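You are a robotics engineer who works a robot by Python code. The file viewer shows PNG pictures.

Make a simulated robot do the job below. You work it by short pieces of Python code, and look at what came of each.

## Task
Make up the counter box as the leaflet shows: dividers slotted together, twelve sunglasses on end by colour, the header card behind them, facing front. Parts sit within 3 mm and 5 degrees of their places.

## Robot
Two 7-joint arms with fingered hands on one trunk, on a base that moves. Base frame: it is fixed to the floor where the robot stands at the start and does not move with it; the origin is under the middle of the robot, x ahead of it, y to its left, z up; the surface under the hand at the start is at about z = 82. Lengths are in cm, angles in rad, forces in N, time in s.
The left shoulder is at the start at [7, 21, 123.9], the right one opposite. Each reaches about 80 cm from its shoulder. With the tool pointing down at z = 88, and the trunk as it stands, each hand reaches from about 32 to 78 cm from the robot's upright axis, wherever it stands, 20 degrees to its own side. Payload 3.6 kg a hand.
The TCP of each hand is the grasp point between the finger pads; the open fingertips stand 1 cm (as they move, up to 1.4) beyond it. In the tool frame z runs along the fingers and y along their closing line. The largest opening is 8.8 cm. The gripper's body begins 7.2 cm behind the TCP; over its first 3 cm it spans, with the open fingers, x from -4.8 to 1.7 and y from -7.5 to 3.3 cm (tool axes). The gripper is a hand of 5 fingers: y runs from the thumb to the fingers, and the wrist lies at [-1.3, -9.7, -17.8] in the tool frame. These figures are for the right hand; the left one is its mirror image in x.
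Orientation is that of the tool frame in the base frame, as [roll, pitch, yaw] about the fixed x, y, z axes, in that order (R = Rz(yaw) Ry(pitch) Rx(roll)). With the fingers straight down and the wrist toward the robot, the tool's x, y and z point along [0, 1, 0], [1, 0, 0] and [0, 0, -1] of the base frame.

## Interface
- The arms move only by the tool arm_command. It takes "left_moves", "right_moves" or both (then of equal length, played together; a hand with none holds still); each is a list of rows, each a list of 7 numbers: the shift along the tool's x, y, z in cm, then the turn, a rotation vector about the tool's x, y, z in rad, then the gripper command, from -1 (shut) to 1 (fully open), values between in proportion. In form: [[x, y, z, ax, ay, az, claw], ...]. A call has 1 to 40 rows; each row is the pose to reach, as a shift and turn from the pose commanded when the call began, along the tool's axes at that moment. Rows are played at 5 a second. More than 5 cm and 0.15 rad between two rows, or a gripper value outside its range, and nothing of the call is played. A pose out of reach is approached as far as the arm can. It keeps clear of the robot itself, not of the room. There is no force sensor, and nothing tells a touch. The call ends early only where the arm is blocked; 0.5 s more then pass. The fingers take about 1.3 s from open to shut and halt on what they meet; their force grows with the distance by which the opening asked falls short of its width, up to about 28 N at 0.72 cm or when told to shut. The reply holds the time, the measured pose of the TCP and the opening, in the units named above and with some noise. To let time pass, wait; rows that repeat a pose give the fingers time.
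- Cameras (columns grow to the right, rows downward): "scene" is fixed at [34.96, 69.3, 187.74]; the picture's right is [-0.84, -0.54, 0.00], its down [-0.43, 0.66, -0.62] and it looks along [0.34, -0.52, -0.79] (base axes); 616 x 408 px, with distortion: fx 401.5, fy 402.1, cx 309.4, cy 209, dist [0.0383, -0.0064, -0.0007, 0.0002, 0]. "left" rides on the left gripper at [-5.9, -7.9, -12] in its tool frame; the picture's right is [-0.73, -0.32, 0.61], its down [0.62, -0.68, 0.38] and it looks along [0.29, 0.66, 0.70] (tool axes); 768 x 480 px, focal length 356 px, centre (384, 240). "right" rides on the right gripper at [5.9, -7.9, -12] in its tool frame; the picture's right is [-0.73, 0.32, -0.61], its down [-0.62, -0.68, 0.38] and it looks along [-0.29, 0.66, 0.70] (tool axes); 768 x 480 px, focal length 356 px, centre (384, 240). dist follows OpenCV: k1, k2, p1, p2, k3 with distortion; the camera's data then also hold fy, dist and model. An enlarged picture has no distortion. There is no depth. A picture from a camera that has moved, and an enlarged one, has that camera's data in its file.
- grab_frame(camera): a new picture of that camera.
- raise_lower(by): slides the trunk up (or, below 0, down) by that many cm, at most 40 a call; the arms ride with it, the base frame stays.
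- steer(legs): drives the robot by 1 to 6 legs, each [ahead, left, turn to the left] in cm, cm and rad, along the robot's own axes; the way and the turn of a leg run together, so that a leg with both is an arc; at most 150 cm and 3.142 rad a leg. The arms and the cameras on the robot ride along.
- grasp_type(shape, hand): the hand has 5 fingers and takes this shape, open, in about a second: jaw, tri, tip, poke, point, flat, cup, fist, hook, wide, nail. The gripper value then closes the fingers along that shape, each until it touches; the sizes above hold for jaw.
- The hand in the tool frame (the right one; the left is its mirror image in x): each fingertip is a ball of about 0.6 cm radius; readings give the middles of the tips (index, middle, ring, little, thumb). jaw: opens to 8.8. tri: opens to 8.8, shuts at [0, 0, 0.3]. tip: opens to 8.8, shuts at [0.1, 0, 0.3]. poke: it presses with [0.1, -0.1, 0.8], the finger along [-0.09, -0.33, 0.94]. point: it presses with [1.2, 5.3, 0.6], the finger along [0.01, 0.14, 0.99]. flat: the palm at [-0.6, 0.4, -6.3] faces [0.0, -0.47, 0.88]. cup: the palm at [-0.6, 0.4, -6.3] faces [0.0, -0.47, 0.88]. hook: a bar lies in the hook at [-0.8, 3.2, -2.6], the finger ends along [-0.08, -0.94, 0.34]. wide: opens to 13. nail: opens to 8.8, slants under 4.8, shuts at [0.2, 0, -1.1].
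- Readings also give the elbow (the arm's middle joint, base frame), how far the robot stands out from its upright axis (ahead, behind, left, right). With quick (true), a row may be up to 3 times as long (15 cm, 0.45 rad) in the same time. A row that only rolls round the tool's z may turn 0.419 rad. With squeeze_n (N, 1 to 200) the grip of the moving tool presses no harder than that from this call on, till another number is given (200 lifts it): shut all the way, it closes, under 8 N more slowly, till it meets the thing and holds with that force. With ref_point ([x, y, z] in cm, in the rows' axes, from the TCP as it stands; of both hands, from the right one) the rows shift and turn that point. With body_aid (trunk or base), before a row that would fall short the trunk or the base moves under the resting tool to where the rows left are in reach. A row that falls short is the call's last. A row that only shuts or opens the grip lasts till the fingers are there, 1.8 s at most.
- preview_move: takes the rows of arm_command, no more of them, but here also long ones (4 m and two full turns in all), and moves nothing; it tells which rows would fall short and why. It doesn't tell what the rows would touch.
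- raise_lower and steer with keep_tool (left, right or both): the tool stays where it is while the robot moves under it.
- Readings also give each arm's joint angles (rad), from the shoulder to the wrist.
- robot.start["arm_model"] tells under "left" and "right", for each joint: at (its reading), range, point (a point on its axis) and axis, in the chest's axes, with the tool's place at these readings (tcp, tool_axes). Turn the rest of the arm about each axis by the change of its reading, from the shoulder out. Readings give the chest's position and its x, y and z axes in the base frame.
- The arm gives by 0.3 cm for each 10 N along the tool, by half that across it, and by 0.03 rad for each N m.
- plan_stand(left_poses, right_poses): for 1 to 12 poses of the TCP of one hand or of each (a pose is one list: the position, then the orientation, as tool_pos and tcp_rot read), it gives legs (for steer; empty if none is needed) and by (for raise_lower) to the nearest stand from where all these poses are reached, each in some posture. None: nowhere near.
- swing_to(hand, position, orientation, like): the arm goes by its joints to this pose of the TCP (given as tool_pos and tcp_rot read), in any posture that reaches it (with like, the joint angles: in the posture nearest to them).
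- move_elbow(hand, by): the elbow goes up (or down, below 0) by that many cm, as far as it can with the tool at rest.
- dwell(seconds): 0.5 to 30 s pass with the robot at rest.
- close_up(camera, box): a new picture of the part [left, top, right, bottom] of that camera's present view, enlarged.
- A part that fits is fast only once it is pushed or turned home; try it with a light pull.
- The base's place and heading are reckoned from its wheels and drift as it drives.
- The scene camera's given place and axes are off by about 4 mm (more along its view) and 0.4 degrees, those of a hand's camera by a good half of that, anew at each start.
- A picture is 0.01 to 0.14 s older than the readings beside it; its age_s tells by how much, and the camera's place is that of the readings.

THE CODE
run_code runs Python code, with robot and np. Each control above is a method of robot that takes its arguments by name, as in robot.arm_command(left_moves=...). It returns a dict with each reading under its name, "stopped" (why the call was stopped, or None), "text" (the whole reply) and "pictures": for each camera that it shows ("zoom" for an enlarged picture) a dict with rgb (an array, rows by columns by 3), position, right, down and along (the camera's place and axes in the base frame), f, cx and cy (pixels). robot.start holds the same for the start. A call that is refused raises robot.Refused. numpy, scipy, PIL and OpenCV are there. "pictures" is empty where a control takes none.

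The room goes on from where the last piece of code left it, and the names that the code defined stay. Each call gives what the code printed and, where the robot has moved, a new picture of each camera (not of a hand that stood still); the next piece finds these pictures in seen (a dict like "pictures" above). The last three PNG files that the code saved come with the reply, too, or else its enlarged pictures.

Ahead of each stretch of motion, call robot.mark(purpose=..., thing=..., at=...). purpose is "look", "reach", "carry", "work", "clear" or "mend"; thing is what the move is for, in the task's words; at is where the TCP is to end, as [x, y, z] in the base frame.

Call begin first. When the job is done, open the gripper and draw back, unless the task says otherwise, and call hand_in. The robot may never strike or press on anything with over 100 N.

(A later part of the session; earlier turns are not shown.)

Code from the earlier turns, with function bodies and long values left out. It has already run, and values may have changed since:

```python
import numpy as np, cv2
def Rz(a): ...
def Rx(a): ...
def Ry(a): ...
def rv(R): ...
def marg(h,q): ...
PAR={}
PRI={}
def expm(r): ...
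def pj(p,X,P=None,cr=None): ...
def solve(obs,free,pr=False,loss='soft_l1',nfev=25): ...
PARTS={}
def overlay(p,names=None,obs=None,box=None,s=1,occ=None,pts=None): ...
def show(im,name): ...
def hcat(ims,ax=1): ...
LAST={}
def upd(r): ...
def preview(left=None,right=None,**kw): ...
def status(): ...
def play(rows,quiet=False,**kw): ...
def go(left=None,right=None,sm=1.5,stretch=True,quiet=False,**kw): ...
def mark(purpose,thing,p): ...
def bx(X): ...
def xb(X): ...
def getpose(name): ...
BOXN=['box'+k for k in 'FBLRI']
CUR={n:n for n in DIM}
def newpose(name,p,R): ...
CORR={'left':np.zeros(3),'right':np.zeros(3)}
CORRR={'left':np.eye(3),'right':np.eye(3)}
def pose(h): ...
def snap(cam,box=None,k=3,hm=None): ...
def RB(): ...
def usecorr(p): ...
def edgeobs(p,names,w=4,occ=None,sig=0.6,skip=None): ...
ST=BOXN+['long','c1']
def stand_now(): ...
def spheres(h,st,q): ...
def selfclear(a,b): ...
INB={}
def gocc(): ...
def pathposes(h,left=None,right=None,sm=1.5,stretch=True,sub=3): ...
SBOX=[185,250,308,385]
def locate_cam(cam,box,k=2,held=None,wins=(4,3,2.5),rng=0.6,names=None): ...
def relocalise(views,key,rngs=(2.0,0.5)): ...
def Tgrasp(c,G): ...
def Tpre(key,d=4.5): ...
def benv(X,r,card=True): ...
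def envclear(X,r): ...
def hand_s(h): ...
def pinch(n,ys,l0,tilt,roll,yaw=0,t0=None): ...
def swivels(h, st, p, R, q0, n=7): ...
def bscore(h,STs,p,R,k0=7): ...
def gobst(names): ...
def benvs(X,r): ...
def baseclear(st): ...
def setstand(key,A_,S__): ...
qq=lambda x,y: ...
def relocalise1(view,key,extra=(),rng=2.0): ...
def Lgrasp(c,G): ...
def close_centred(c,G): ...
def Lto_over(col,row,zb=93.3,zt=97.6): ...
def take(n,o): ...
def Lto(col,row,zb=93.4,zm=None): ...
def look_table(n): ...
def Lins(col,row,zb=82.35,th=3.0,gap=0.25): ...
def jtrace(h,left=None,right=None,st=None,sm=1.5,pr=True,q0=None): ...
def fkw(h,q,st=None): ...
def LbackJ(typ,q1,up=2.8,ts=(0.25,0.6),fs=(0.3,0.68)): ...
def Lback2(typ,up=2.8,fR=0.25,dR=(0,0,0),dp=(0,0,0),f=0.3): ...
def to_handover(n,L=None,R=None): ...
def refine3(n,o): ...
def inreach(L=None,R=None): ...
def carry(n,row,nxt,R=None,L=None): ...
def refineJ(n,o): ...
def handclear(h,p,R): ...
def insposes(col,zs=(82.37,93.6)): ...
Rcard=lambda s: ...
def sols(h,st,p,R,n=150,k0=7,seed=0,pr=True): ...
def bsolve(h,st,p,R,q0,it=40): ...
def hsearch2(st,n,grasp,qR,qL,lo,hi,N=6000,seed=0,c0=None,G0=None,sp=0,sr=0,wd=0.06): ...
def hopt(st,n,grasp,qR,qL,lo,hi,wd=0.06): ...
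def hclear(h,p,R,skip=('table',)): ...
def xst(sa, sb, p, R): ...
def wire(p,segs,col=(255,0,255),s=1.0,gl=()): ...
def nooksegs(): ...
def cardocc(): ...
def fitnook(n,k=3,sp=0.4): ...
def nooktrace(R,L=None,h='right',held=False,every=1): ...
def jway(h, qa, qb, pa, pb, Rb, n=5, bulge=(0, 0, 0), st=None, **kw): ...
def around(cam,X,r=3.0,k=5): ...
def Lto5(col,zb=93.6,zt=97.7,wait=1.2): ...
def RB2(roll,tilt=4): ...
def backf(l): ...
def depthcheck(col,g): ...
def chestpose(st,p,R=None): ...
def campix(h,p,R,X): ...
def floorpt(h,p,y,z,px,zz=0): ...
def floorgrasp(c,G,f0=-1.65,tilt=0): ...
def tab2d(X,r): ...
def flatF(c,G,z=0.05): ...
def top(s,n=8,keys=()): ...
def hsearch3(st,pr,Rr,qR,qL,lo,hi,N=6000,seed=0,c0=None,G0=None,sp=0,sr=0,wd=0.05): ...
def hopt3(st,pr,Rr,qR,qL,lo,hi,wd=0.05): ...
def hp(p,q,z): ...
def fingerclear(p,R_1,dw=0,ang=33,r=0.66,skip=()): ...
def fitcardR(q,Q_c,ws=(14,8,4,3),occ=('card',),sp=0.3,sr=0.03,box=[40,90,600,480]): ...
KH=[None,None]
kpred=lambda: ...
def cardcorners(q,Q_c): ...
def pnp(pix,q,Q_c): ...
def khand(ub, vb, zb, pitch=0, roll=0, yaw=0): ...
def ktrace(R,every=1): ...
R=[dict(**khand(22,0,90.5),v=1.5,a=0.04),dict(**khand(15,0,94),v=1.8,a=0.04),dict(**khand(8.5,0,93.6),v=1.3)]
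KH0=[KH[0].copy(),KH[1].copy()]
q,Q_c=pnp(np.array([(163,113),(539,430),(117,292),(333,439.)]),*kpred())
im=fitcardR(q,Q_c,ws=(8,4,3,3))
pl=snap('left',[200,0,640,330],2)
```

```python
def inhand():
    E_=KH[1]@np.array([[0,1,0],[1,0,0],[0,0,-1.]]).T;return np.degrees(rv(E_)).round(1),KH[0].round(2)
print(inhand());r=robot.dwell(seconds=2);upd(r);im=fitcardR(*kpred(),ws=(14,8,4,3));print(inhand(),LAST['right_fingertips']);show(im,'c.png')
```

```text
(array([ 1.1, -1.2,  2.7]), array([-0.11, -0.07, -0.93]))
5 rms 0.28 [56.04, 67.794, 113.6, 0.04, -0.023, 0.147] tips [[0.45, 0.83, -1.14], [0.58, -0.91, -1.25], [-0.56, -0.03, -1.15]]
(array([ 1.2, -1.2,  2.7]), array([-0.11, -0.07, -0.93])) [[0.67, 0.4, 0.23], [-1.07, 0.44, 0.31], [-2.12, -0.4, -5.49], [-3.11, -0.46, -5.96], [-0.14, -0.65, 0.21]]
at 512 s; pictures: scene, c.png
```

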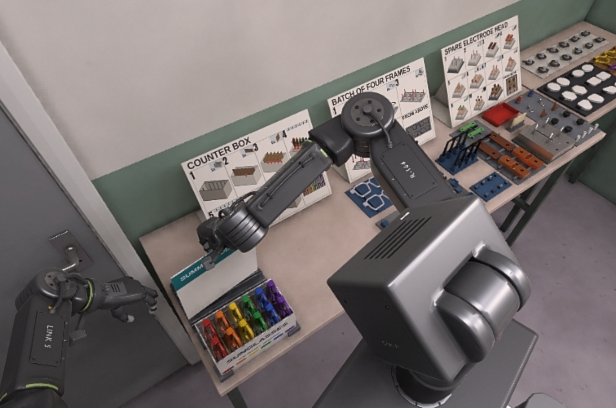

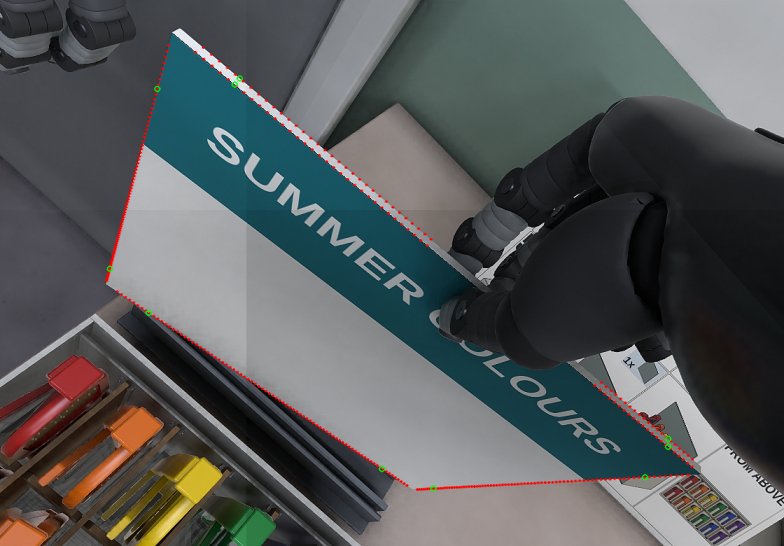

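```python
import inspect
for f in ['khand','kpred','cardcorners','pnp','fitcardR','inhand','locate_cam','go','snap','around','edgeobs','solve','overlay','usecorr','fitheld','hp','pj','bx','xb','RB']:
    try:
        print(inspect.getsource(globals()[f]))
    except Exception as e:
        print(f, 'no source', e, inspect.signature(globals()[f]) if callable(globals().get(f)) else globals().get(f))
print(status())
```

```text
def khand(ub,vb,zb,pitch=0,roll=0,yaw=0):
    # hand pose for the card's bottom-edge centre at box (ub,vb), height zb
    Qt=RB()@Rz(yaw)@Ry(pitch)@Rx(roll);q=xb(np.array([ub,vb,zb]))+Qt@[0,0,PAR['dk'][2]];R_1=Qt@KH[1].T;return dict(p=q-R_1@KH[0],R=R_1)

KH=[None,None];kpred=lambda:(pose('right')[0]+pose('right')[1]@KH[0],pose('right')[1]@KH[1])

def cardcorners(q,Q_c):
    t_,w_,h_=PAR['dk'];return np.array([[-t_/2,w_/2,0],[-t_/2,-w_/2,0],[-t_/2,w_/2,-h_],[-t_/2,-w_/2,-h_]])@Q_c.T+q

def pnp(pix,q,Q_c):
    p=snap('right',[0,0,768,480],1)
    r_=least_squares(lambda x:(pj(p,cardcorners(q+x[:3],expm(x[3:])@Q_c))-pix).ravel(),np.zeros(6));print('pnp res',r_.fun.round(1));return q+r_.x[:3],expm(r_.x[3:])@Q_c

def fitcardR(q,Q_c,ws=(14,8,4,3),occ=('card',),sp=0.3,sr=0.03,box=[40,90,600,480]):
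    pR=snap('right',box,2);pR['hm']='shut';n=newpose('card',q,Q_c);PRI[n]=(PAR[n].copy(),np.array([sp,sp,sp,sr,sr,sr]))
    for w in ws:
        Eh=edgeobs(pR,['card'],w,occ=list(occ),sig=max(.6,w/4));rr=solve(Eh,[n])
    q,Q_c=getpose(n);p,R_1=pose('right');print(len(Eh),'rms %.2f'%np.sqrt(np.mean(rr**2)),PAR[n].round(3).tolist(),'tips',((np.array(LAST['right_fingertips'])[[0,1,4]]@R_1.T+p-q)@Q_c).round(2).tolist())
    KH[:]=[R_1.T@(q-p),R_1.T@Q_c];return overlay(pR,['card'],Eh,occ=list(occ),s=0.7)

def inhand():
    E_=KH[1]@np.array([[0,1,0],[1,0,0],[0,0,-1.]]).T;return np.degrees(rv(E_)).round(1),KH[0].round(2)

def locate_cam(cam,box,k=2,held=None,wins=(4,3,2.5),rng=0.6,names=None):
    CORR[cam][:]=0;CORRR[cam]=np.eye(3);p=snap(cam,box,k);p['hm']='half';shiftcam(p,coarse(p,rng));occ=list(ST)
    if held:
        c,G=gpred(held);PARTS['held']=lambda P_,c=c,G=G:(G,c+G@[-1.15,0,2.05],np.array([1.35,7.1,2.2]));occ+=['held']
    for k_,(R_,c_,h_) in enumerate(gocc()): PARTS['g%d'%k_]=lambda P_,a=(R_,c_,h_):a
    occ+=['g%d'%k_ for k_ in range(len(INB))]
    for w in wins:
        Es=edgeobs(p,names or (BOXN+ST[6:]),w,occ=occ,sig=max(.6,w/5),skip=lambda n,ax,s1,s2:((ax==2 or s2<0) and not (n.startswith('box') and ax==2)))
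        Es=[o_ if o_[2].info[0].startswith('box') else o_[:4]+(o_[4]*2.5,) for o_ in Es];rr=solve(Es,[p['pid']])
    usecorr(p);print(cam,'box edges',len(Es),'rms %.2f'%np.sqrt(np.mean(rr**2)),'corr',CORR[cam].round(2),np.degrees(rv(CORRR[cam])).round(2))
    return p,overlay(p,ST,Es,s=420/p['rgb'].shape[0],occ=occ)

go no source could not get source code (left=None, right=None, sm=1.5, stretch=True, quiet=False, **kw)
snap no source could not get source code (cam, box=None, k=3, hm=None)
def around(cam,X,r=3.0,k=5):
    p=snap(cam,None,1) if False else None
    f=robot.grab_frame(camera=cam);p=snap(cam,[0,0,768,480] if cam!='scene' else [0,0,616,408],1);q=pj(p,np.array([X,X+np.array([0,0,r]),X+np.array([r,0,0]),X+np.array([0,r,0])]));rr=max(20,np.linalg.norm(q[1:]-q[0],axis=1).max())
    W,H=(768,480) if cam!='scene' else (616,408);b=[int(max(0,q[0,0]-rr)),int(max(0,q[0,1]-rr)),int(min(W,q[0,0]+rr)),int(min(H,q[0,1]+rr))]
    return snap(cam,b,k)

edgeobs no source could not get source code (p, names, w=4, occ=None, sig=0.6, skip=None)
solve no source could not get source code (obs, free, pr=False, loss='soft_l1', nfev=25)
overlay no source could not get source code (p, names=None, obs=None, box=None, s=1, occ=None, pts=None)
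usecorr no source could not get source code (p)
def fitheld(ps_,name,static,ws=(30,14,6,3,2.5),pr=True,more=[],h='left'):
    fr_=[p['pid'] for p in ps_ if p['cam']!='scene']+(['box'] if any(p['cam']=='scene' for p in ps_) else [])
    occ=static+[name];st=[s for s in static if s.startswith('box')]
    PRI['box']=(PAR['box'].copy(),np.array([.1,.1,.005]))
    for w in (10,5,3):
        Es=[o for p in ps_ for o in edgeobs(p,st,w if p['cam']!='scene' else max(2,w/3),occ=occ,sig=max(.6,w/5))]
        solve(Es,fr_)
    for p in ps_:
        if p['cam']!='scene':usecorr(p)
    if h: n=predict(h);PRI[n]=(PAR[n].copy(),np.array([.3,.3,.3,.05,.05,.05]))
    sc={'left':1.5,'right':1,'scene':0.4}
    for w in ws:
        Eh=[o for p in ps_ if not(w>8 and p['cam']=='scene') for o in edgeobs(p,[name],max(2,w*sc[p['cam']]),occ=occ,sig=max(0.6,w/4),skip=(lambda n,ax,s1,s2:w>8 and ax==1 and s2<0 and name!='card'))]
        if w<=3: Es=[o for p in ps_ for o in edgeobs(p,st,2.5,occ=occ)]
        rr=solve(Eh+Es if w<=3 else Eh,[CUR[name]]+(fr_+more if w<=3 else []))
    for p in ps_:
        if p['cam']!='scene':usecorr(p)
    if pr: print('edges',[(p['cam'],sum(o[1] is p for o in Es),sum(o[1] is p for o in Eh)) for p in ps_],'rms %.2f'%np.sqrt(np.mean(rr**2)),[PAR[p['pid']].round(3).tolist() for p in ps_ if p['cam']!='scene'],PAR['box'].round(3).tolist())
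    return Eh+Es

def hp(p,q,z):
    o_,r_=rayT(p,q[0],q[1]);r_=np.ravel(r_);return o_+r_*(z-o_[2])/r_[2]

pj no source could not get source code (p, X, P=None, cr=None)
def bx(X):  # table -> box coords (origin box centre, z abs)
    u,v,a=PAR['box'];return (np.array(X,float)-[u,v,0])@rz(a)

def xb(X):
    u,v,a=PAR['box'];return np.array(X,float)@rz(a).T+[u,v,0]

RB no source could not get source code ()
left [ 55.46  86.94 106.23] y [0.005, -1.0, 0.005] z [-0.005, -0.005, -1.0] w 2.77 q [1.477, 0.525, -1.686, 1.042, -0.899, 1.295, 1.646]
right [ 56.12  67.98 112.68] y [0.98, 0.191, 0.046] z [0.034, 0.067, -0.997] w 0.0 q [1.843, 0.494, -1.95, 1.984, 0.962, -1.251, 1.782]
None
at 512 s; pictures: none, as the robot has not moved
```

```python
from PIL import Image
for cam in ['scene','left','right']:
    p=snap(cam,[0,0,768,480] if cam!='scene' else [0,0,616,408],1 if cam!='scene' else 2)
    Image.fromarray(p['rgb']).save(f'/tmp/v_{cam}.png')
print(SBOX, PAR['dk'], CORR, {k:np.degrees(rv(v)).round(2) for k,v in CORRR.items()})
print(khand(5.3,0,93.1), inhand())
```

```text
[185, 250, 308, 385] [ 0.27 21.08 19.9 ] {'left': array([-0.08,  0.14,  0.07]), 'right': array([0., 0., 0.])} {'left': array([-0.1 , -0.35,  0.3 ]), 'right': array([0., 0., 0.])}
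{'p': array([ 53.35,  67.81, 112.07]), 'R': array([[-0.06,  1.  ,  0.02],
       [ 1.  ,  0.06,  0.02],
       [ 0.02,  0.02, -1.  ]])} (array([ 1.2, -1.2,  2.7]), array([-0.11, -0.07, -0.93]))
at 512 s; pictures: v_scene.png, v_left.png, v_right.png
```

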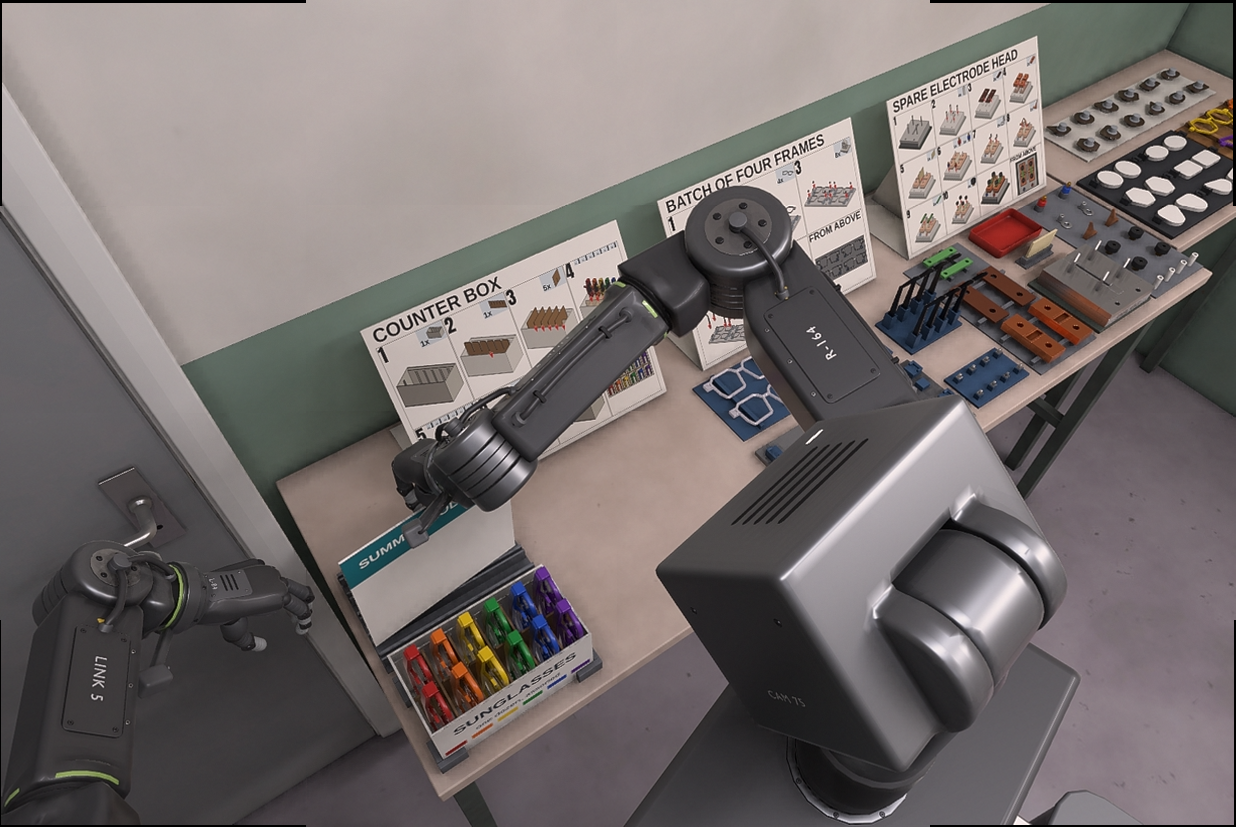

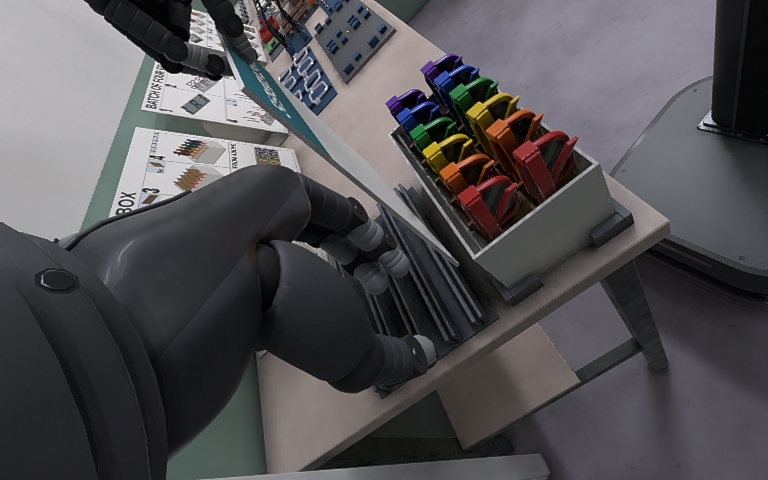

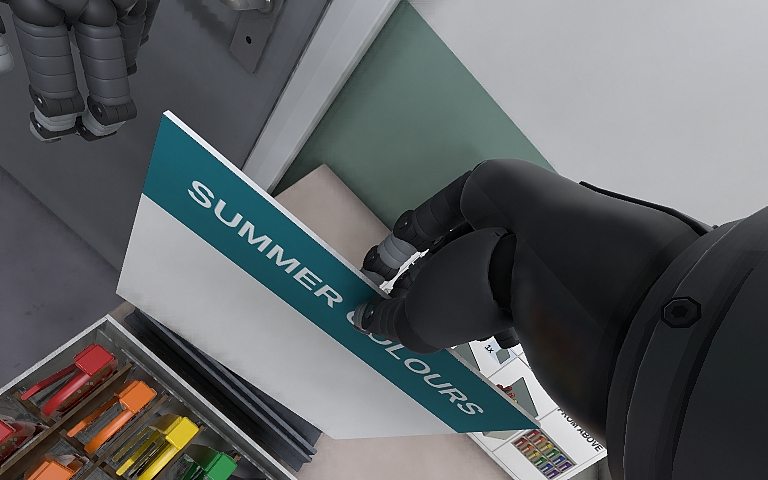

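```python
w=khand(5.35,0.1,93.2);w.update(v=4,a=0.15)
mark('carry','header card',khand(5.3,0,82.4)['p'])
r=go(None,[w])
print(status())
q,Q=kpred();print(bx(cardcorners(q,Q)).round(2))
im=fitcardR(q,Q);print(inhand());q,Q=kpred();print(bx(cardcorners(q,Q)).round(2))
show(im) if False else None
print(type(im))
```

```text
t 513.0
left [ 55.48  86.94 106.23] y [0.005, -1.0, 0.005] z [-0.005, -0.005, -1.0] w 2.77 q [1.482, 0.527, -1.684, 1.044, -0.897, 1.299, 1.649]
right [ 53.39  67.73 112.13] y [0.998, 0.06, 0.024] z [0.022, 0.019, -1.0] w 0.0 q [1.958, 0.374, -2.058, 2.016, 1.082, -1.309, 1.995]
left [ 55.48  86.94 106.23] y [0.005, -1.0, 0.005] z [-0.005, -0.005, -1.0] w 2.77 q [1.482, 0.527, -1.684, 1.044, -0.897, 1.299, 1.649]
right [ 53.39  67.73 112.13] y [0.998, 0.06, 0.024] z [0.022, 0.019, -1.0] w 0.0 q [1.958, 0.374, -2.058, 2.016, 1.082, -1.309, 1.995]
None
[[  5.18  10.47 113.03]
 [  5.21 -10.61 113.08]
 [  5.23  10.42  93.13]
 [  5.26 -10.66  93.18]]
5 rms 0.27 [53.301, 67.603, 113.057, -0.001, -0.004, 0.014] tips [[0.45, 0.82, -1.14], [0.58, -0.91, -1.25], [-0.56, -0.03, -1.15]]
(array([ 1.1, -1.1,  2.6]), array([-0.11, -0.07, -0.93]))
[[  5.17  10.47 113.04]
 [  5.22 -10.61 113.07]
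 [  5.26  10.44  93.14]
 [  5.3  -10.64  93.17]]
<class 'numpy.ndarray'>
at 513 s; pictures: scene, right, 1691_zoom.png, 1692_zoom.png, 1693_zoom.png
```

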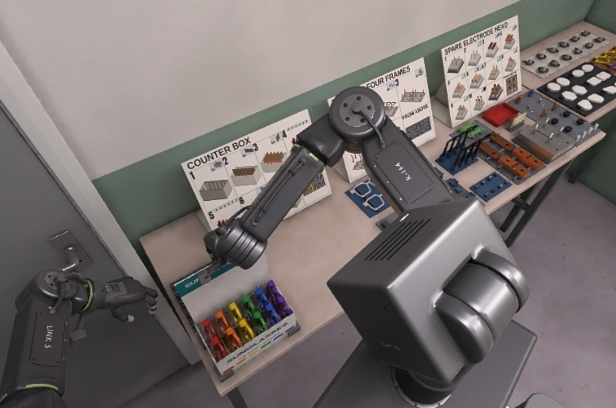

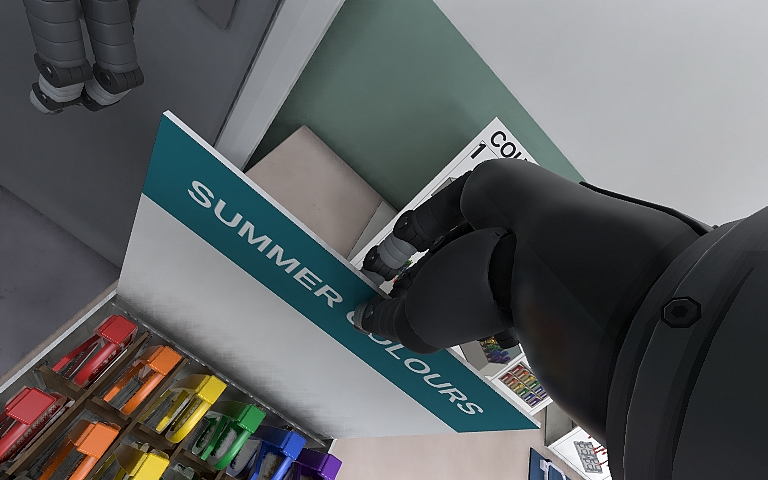

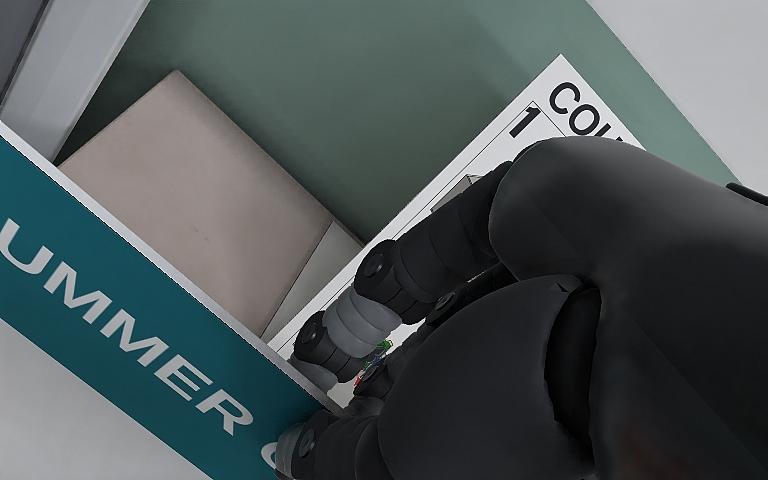

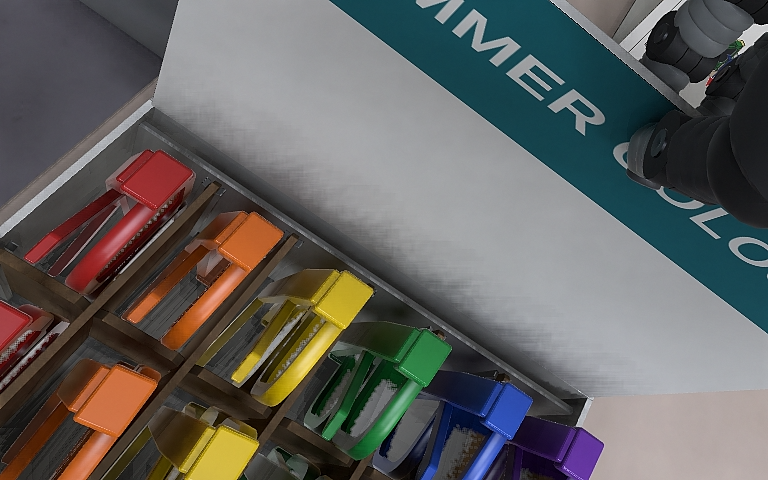

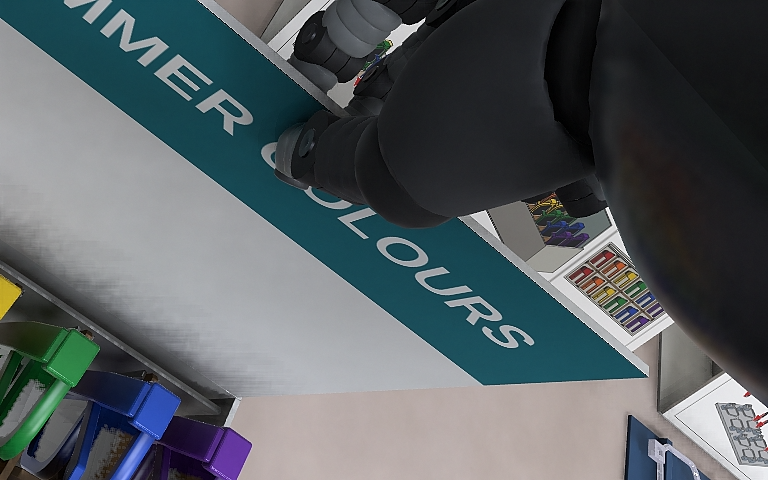

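```python
print(ST, BOXN)
pL,ov=locate_cam('left',[370,40,640,310],4)
q,Q=kpred();n=newpose('card',q,Q)
print(pj(pL,cardcorners(q,Q)).round(0), pL['rgb'].shape)
a=overlay(pL,BOXN+['card'],s=1.0,occ=list(ST))
Image.fromarray(a).save('/tmp/a.png')
pz=snap('left',[440,210,520,290],6)
a=overlay(pz,BOXN+['card'],s=1.0,occ=list(ST))
Image.fromarray(np.hstack([pz['rgb'],a])).save('/tmp/b.png');print(a.shape)
```

```text
['boxF', 'boxB', 'boxL', 'boxR', 'boxI', 'long', 'c1', 'c2', 'c3', 'c4', 'c5'] ['boxF', 'boxB', 'boxL', 'boxR', 'boxI']
left box edges 8 rms 0.87 corr [-0.47 -0.03  0.09] [-0.03  0.03 -0.12]
[[-373.  186.]
 [-505. -196.]
 [ 394.  849.]
 [  58.  376.]] (1080, 1080, 3)
(480, 768, 3)
at 513 s; pictures: a.png, b.png
```

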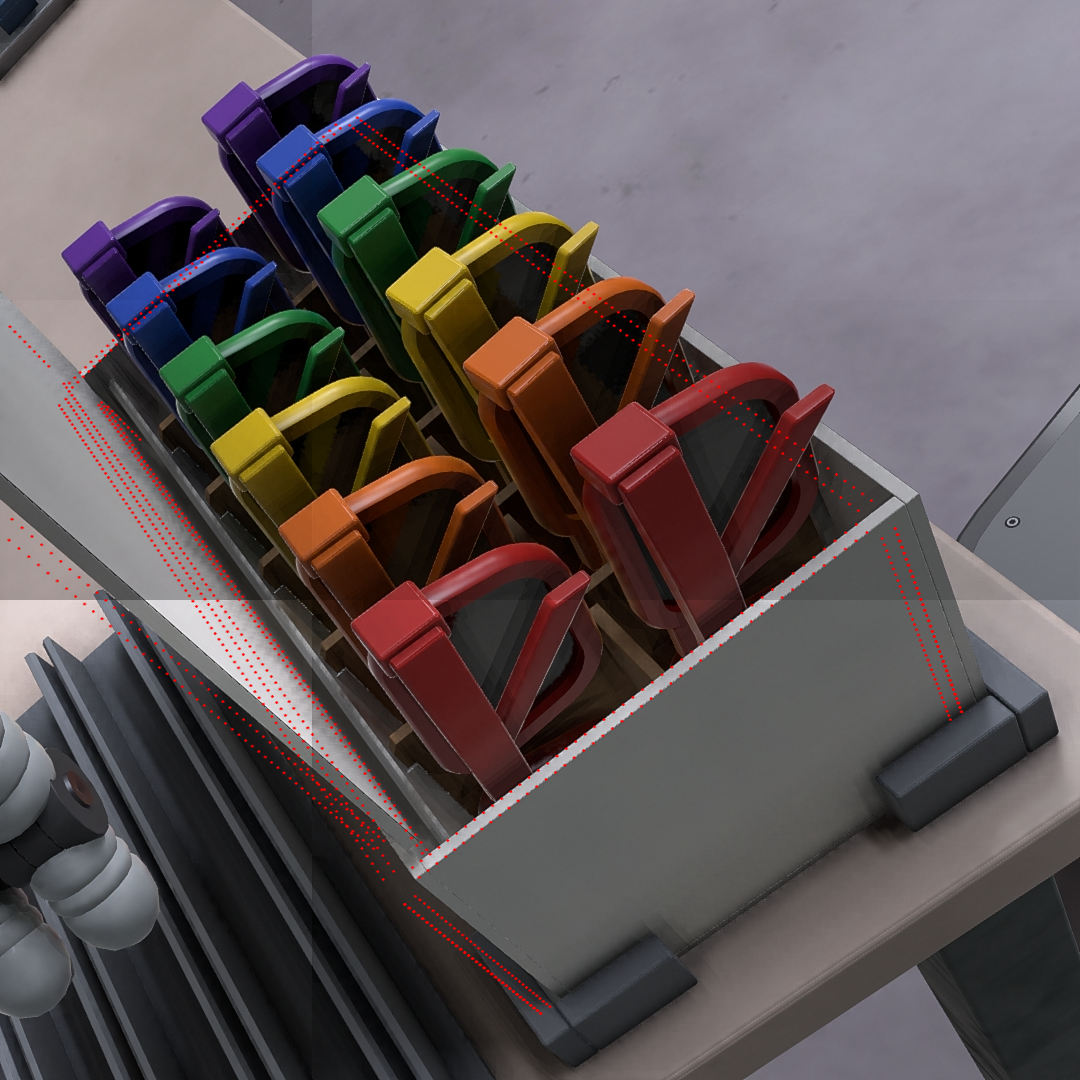

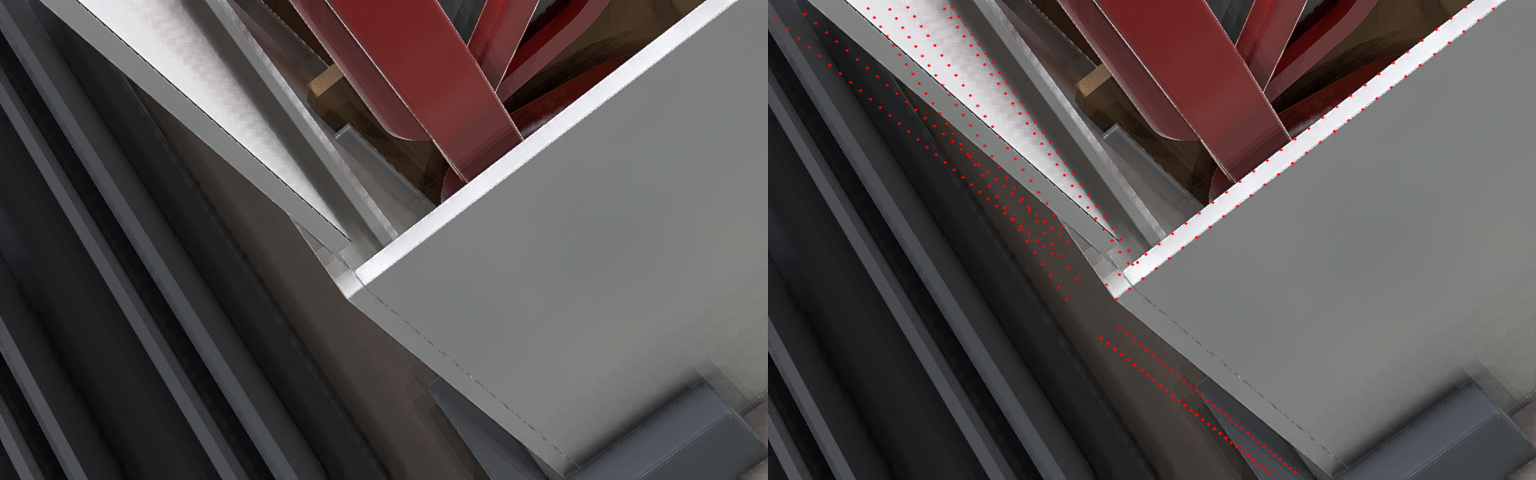

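```python
def locate2(cam,box,k,c0,r0,wins=(8,5,3,2.5),withcard=True):
    CORR[cam][:]=c0;CORRR[cam]=expm(np.radians(r0));p=snap(cam,box,k);p['hm']='half' if cam=='left' else 'shut';occ=list(ST)+(['card'] if withcard else [])
    for k_,(R_,c_,h_) in enumerate(gocc()): PARTS['g%d'%k_]=lambda P_,a=(R_,c_,h_):a
    occ+=['g%d'%k_ for k_ in range(len(INB))]
    for w in wins:
        Es=edgeobs(p,BOXN+ST[6:],w,occ=occ,sig=max(.6,w/5),skip=lambda n,ax,s1,s2:((ax==2 or s2<0) and not (n.startswith('box') and ax==2)))
        Es=[o_ if o_[2].info[0].startswith('box') else o_[:4]+(o_[4]*2.5,) for o_ in Es];rr=solve(Es,[p['pid']])
    print(cam,'box edges',len(Es),[o_[2].info for o_ in Es],'rms %.2f'%np.sqrt(np.mean(rr**2)),PAR[p['pid']].round(3))
    return p,Es,occ
pL,EsL,occ=locate2('left',[370,40,640,310],4,[-0.08,0.14,0.07],[-0.1,-0.35,0.3])
a=overlay(pL,BOXN+['card'],EsL,s=1.0,occ=occ);Image.fromarray(a).save('/tmp/a.png')
pR,EsR,occ=locate2('right',[0,260,360,480],4,[0,0,0],[0,0,0],wins=(14,8,5,3))
a=overlay(pR,BOXN+['card']+ST[5:],EsR,s=1.0,occ=occ);Image.fromarray(a).save('/tmp/b.png')
```

```text
left box edges 16 [('boxF', 1, -1, 1), ('boxF', 2, -1, 1), ('boxB', 1, 1, 1), ('boxB', 2, 1, 1), ('boxL', 0, -1, 1), ('boxL', 0, 1, 1), ('boxR', 0, -1, 1), ('boxR', 0, 1, 1), ('boxI', 1, -1, 1), ('boxI', 1, 1, 1), ('c1', 1, -1, 1), ('c1', 1, 1, 1), ('c2', 1, -1, 1), ('c2', 1, 1, 1), ('c4', 1, -1, 1), ('c5', 1, -1, 1)] rms 0.65 [ 0.17 -0.13 -0.04 -0.   -0.   -0.  ]
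right box edges 12 [('boxL', 0, -1, 1), ('boxL', 0, 1, 1), ('boxR', 0, -1, 1), ('boxR', 0, 1, 1), ('boxI', 1, -1, 1), ('boxI', 1, 1, 1), ('c3', 1, -1, 1), ('c3', 1, 1, 1), ('c4', 1, -1, 1), ('c4', 1, 1, 1), ('c5', 1, -1, 1), ('c5', 1, 1, 1)] rms 0.59 [-0.01 -0.1   0.04  0.   -0.   -0.  ]
at 513 s; pictures: a.png, b.png
```

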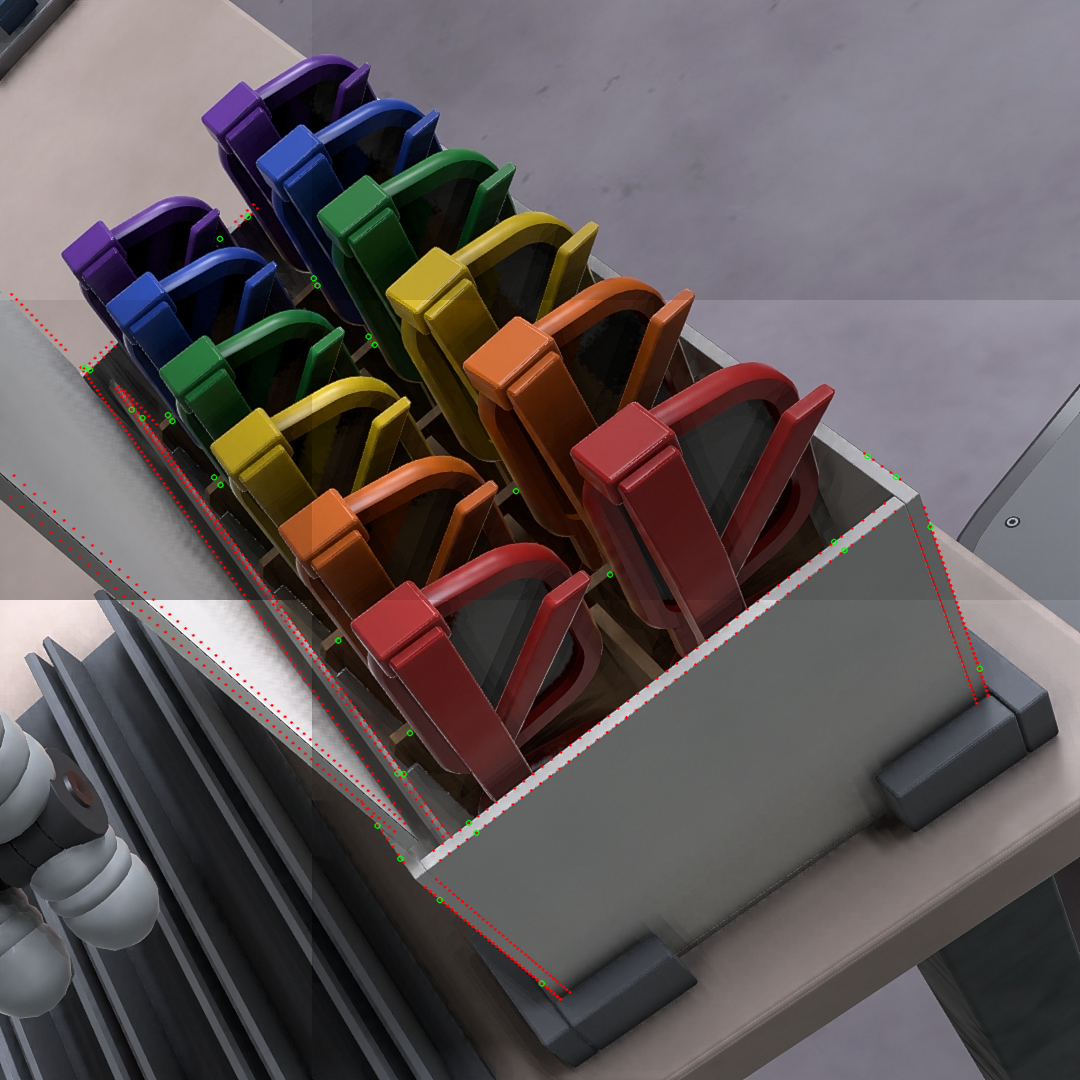

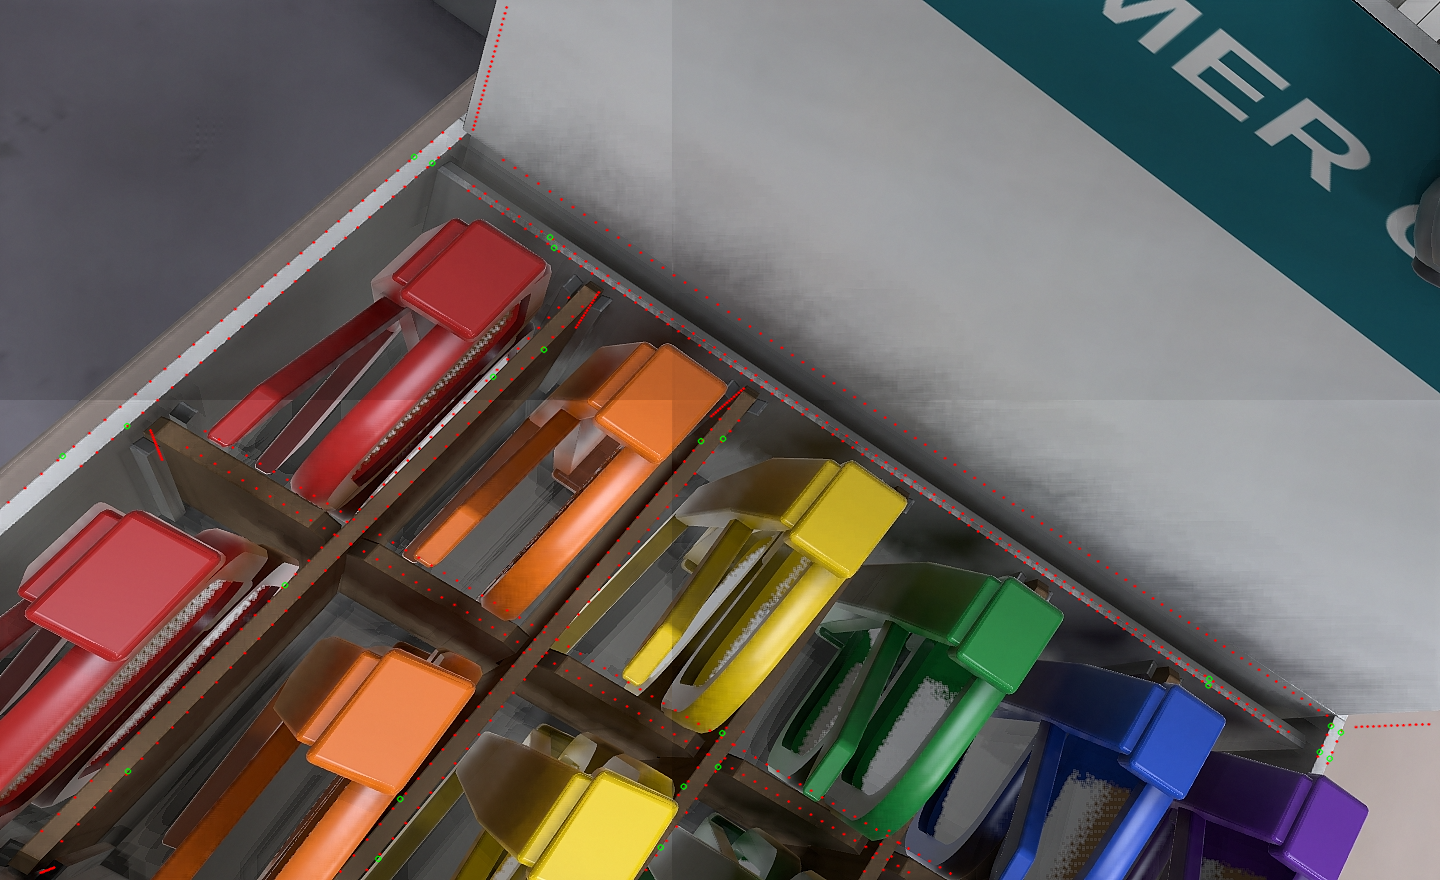

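```python
usecorr(pL);usecorr(pR);print(CORR,{k:np.degrees(rv(v)).round(2) for k,v in CORRR.items()})
def jointcard(q,Q_c,boxL=[220,0,640,310],boxR=[0,90,560,480],ws=(14,8,5,3),k=3):
    pL=snap('left',boxL,k);pL['hm']='half';pR=snap('right',boxR,k);pR['hm']='shut'
    n=newpose('card',q,Q_c);PRI[n]=(PAR[n].copy(),np.array([.5,.5,.5,.05,.05,.05]))
    occ=list(ST)+['card']+['g%d'%k_ for k_ in range(len(INB))]
    sk=lambda n,ax,s1,s2:((ax==2 or s2<0) and not (n.startswith('box') and ax==2))
    def boxe(p,w):
        Es=edgeobs(p,BOXN+ST[6:],w,occ=occ,sig=max(.6,w/5),skip=sk)
        return [o_ if o_[2].info[0].startswith('box') else o_[:4]+(o_[4]*2.5,) for o_ in Es]
    for w in (6,4,2.5):
        for p in (pL,pR): solve(boxe(p,w),[p['pid']])
    for w in ws:
        Eh=[o for p in (pL,pR) for o in edgeobs(p,['card'],w,occ=occ,sig=max(.6,w/4))]
        if w>4: rr=solve(Eh,[n])
        else:
            Es=boxe(pL,2.5)+boxe(pR,2.5);rr=solve(Eh+Es,[n,pL['pid'],pR['pid']])
    q,Q_c=getpose(n)
    print('edges',[(o[1]['cam'][0],)+o[2].info[1:] for o in Eh],'rms %.2f'%np.sqrt(np.mean(rr**2)),PAR[pL['pid']].round(3),PAR[pR['pid']].round(3))
    t_,w_,h_=PAR['dk'];cc=np.array([[0,w_/2,0],[0,-w_/2,0],[0,w_/2,-h_],[0,-w_/2,-h_]])@Q_c.T+q
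    print('card mid-plane corners TL TR BL BR (box):',bx(cc).round(2).tolist())
    return q,Q_c,pL,pR,Eh+Es,occ
q0,Q0=kpred()
q,Qc,pL,pR,Eall,occ=jointcard(q0,Q0)
print((q-q0).round(2),np.degrees(rv(Qc@Q0.T)).round(2))
Image.fromarray(overlay(pL,BOXN+['card'],[o for o in Eall if o[1] is pL],s=1.0,occ=occ)).save('/tmp/a.png')
Image.fromarray(overlay(pR,BOXN+['card'],[o for o in Eall if o[1] is pR],s=1.0,occ=occ)).save('/tmp/b.png')
```

```text
{'left': array([-0.04,  0.01,  0.05]), 'right': array([0.11, 0.19, 0.03])} {'left': array([-0.12, -0.3 ,  0.25]), 'right': array([0.05, 0.08, 0.26])}
edges [('l', 1, -1, -1), ('l', 1, -1, 1), ('l', 1, 1, 1), ('l', 2, -1, -1), ('l', 2, 1, 1), ('r', 1, -1, -1), ('r', 1, -1, 1), ('r', 1, 1, 1), ('r', 2, -1, -1), ('r', 2, -1, 1)] rms 0.53 [ 0.18 -0.14 -0.03 -0.   -0.   -0.  ] [-0.01 -0.13  0.05  0.   -0.   -0.  ]
card mid-plane corners TL TR BL BR (box): [[5.39, 10.68, 113.07], [5.53, -10.41, 113.1], [5.43, 10.65, 93.17], [5.57, -10.43, 93.2]]
[0.02 0.02 0.  ] [-0.05  0.05 -0.02]
at 513 s; pictures: a.png, b.png
```

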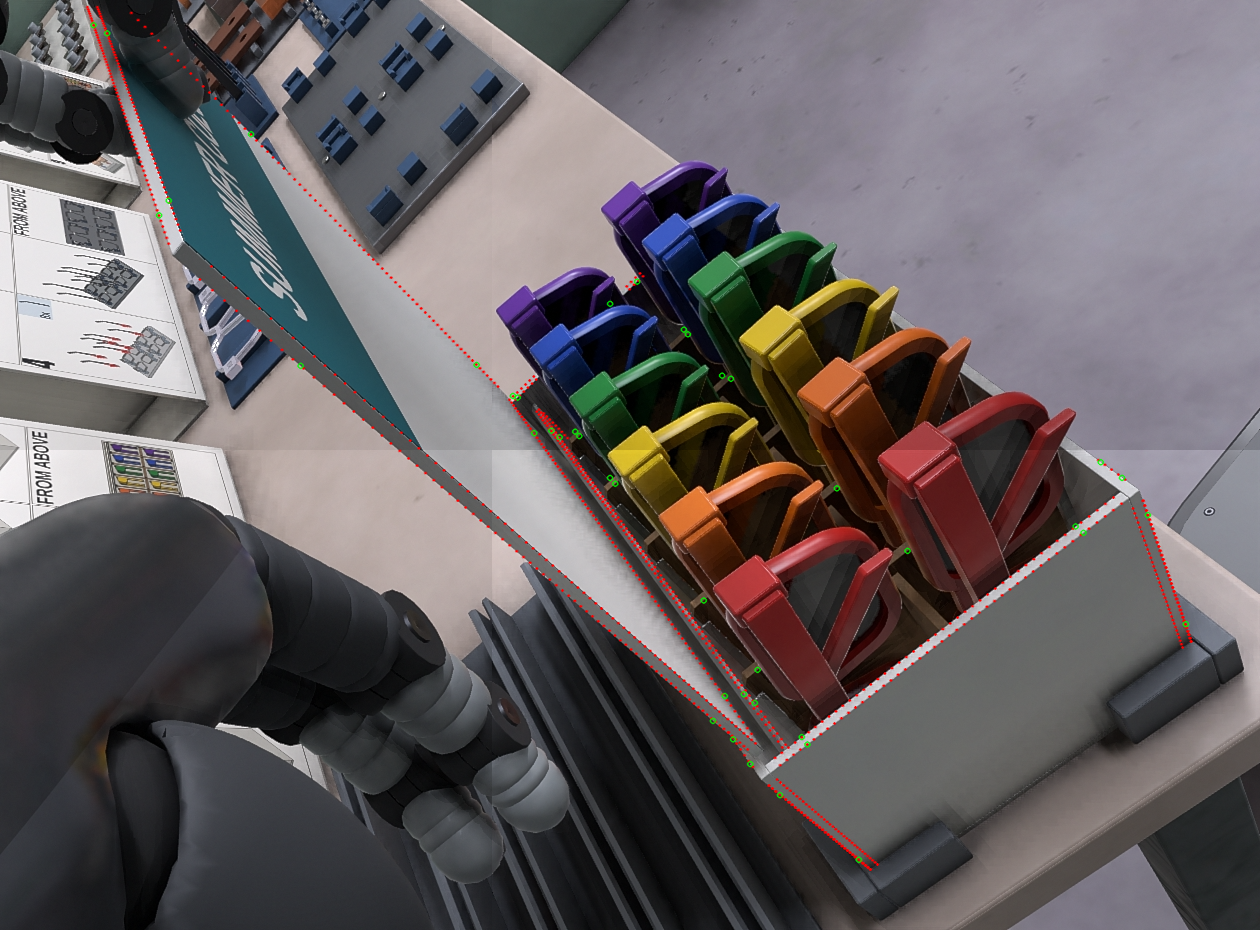

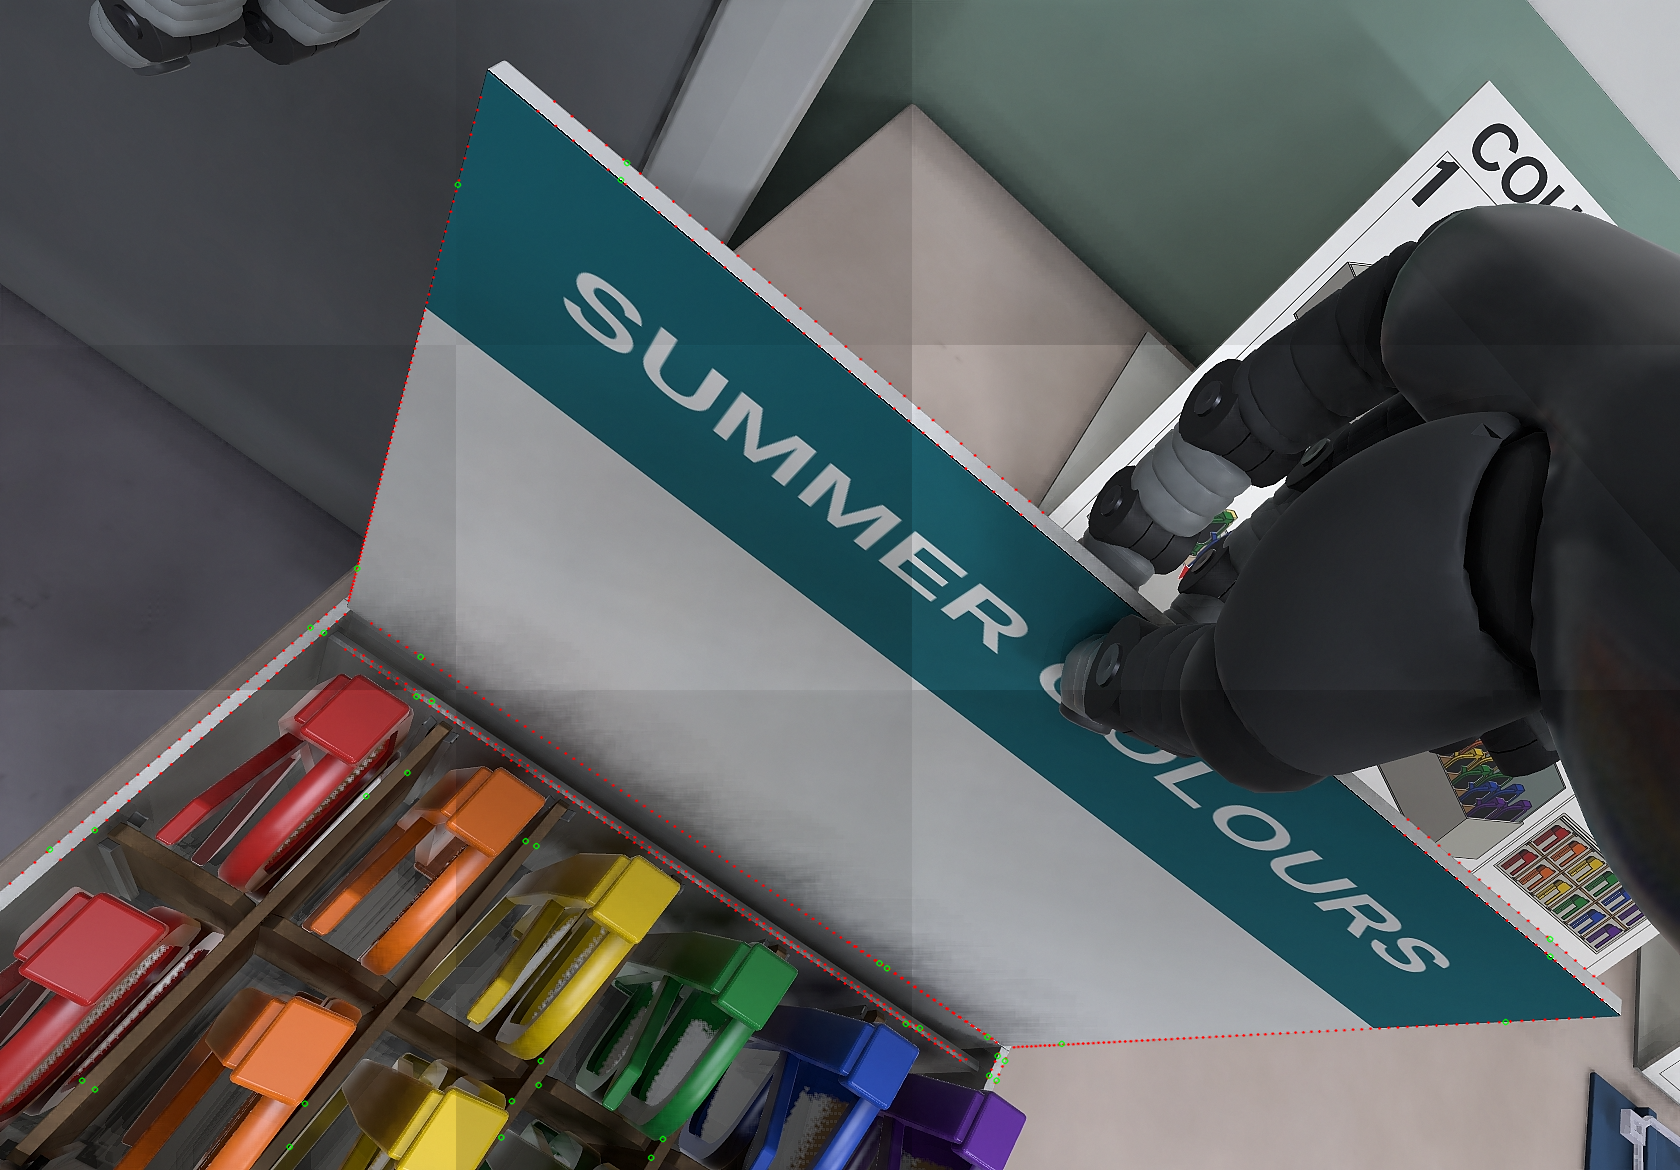

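```python
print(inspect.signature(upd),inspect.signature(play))
def cardrows(q,Q_c,targets,n_each):
    # targets: list of (ub,vb,zb) for the bottom edge centre, card square to the box
    p,R_1=pose('right');rows=[];prev=np.zeros(6)
    for (ub,vb,zb),n_ in zip(targets,n_each):
        Qt=RB();qt=xb(np.array([ub,vb,zb]))+Qt@[0,0,PAR['dk'][2]];D_=Qt@Q_c.T
        x=np.r_[R_1.T@(qt+D_@(p-q)-p),rv(R_1.T@D_@R_1)]
        for i in range(1,n_+1): rows.append((prev+(x-prev)*i/n_).tolist()+[-1])
        prev=x
    return rows
rows=cardrows(q,Qc,[(5.28,0,92.8)],[3]);print(np.round(rows,3))
r=robot.arm_command(right_moves=rows);upd(r);print(r['stopped'])
qe=xb(np.array([5.28,0,92.8+19.9]))
q,Qc,pL,pR,Eall,occ=jointcard(qe,RB(),ws=(10,6,4,3))
Image.fromarray(hcat([snap('left',[440,210,520,290],6)['rgb'],snap('right',[90,260,170,340],6)['rgb'],snap('right',[290,400,370,480],6)['rgb']])).save('/tmp/a.png')
```

```text
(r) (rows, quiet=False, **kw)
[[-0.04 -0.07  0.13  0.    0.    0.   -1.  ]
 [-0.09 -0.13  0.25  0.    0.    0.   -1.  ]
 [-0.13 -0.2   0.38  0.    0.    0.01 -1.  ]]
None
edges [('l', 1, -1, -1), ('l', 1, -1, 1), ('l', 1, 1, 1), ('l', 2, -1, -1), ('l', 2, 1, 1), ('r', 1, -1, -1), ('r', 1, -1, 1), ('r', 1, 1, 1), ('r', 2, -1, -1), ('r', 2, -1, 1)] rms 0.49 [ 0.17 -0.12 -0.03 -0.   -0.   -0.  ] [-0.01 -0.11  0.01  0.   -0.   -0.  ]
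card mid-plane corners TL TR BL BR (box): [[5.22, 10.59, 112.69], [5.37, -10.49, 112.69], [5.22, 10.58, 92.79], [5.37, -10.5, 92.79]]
at 514 s; pictures: scene, right
```

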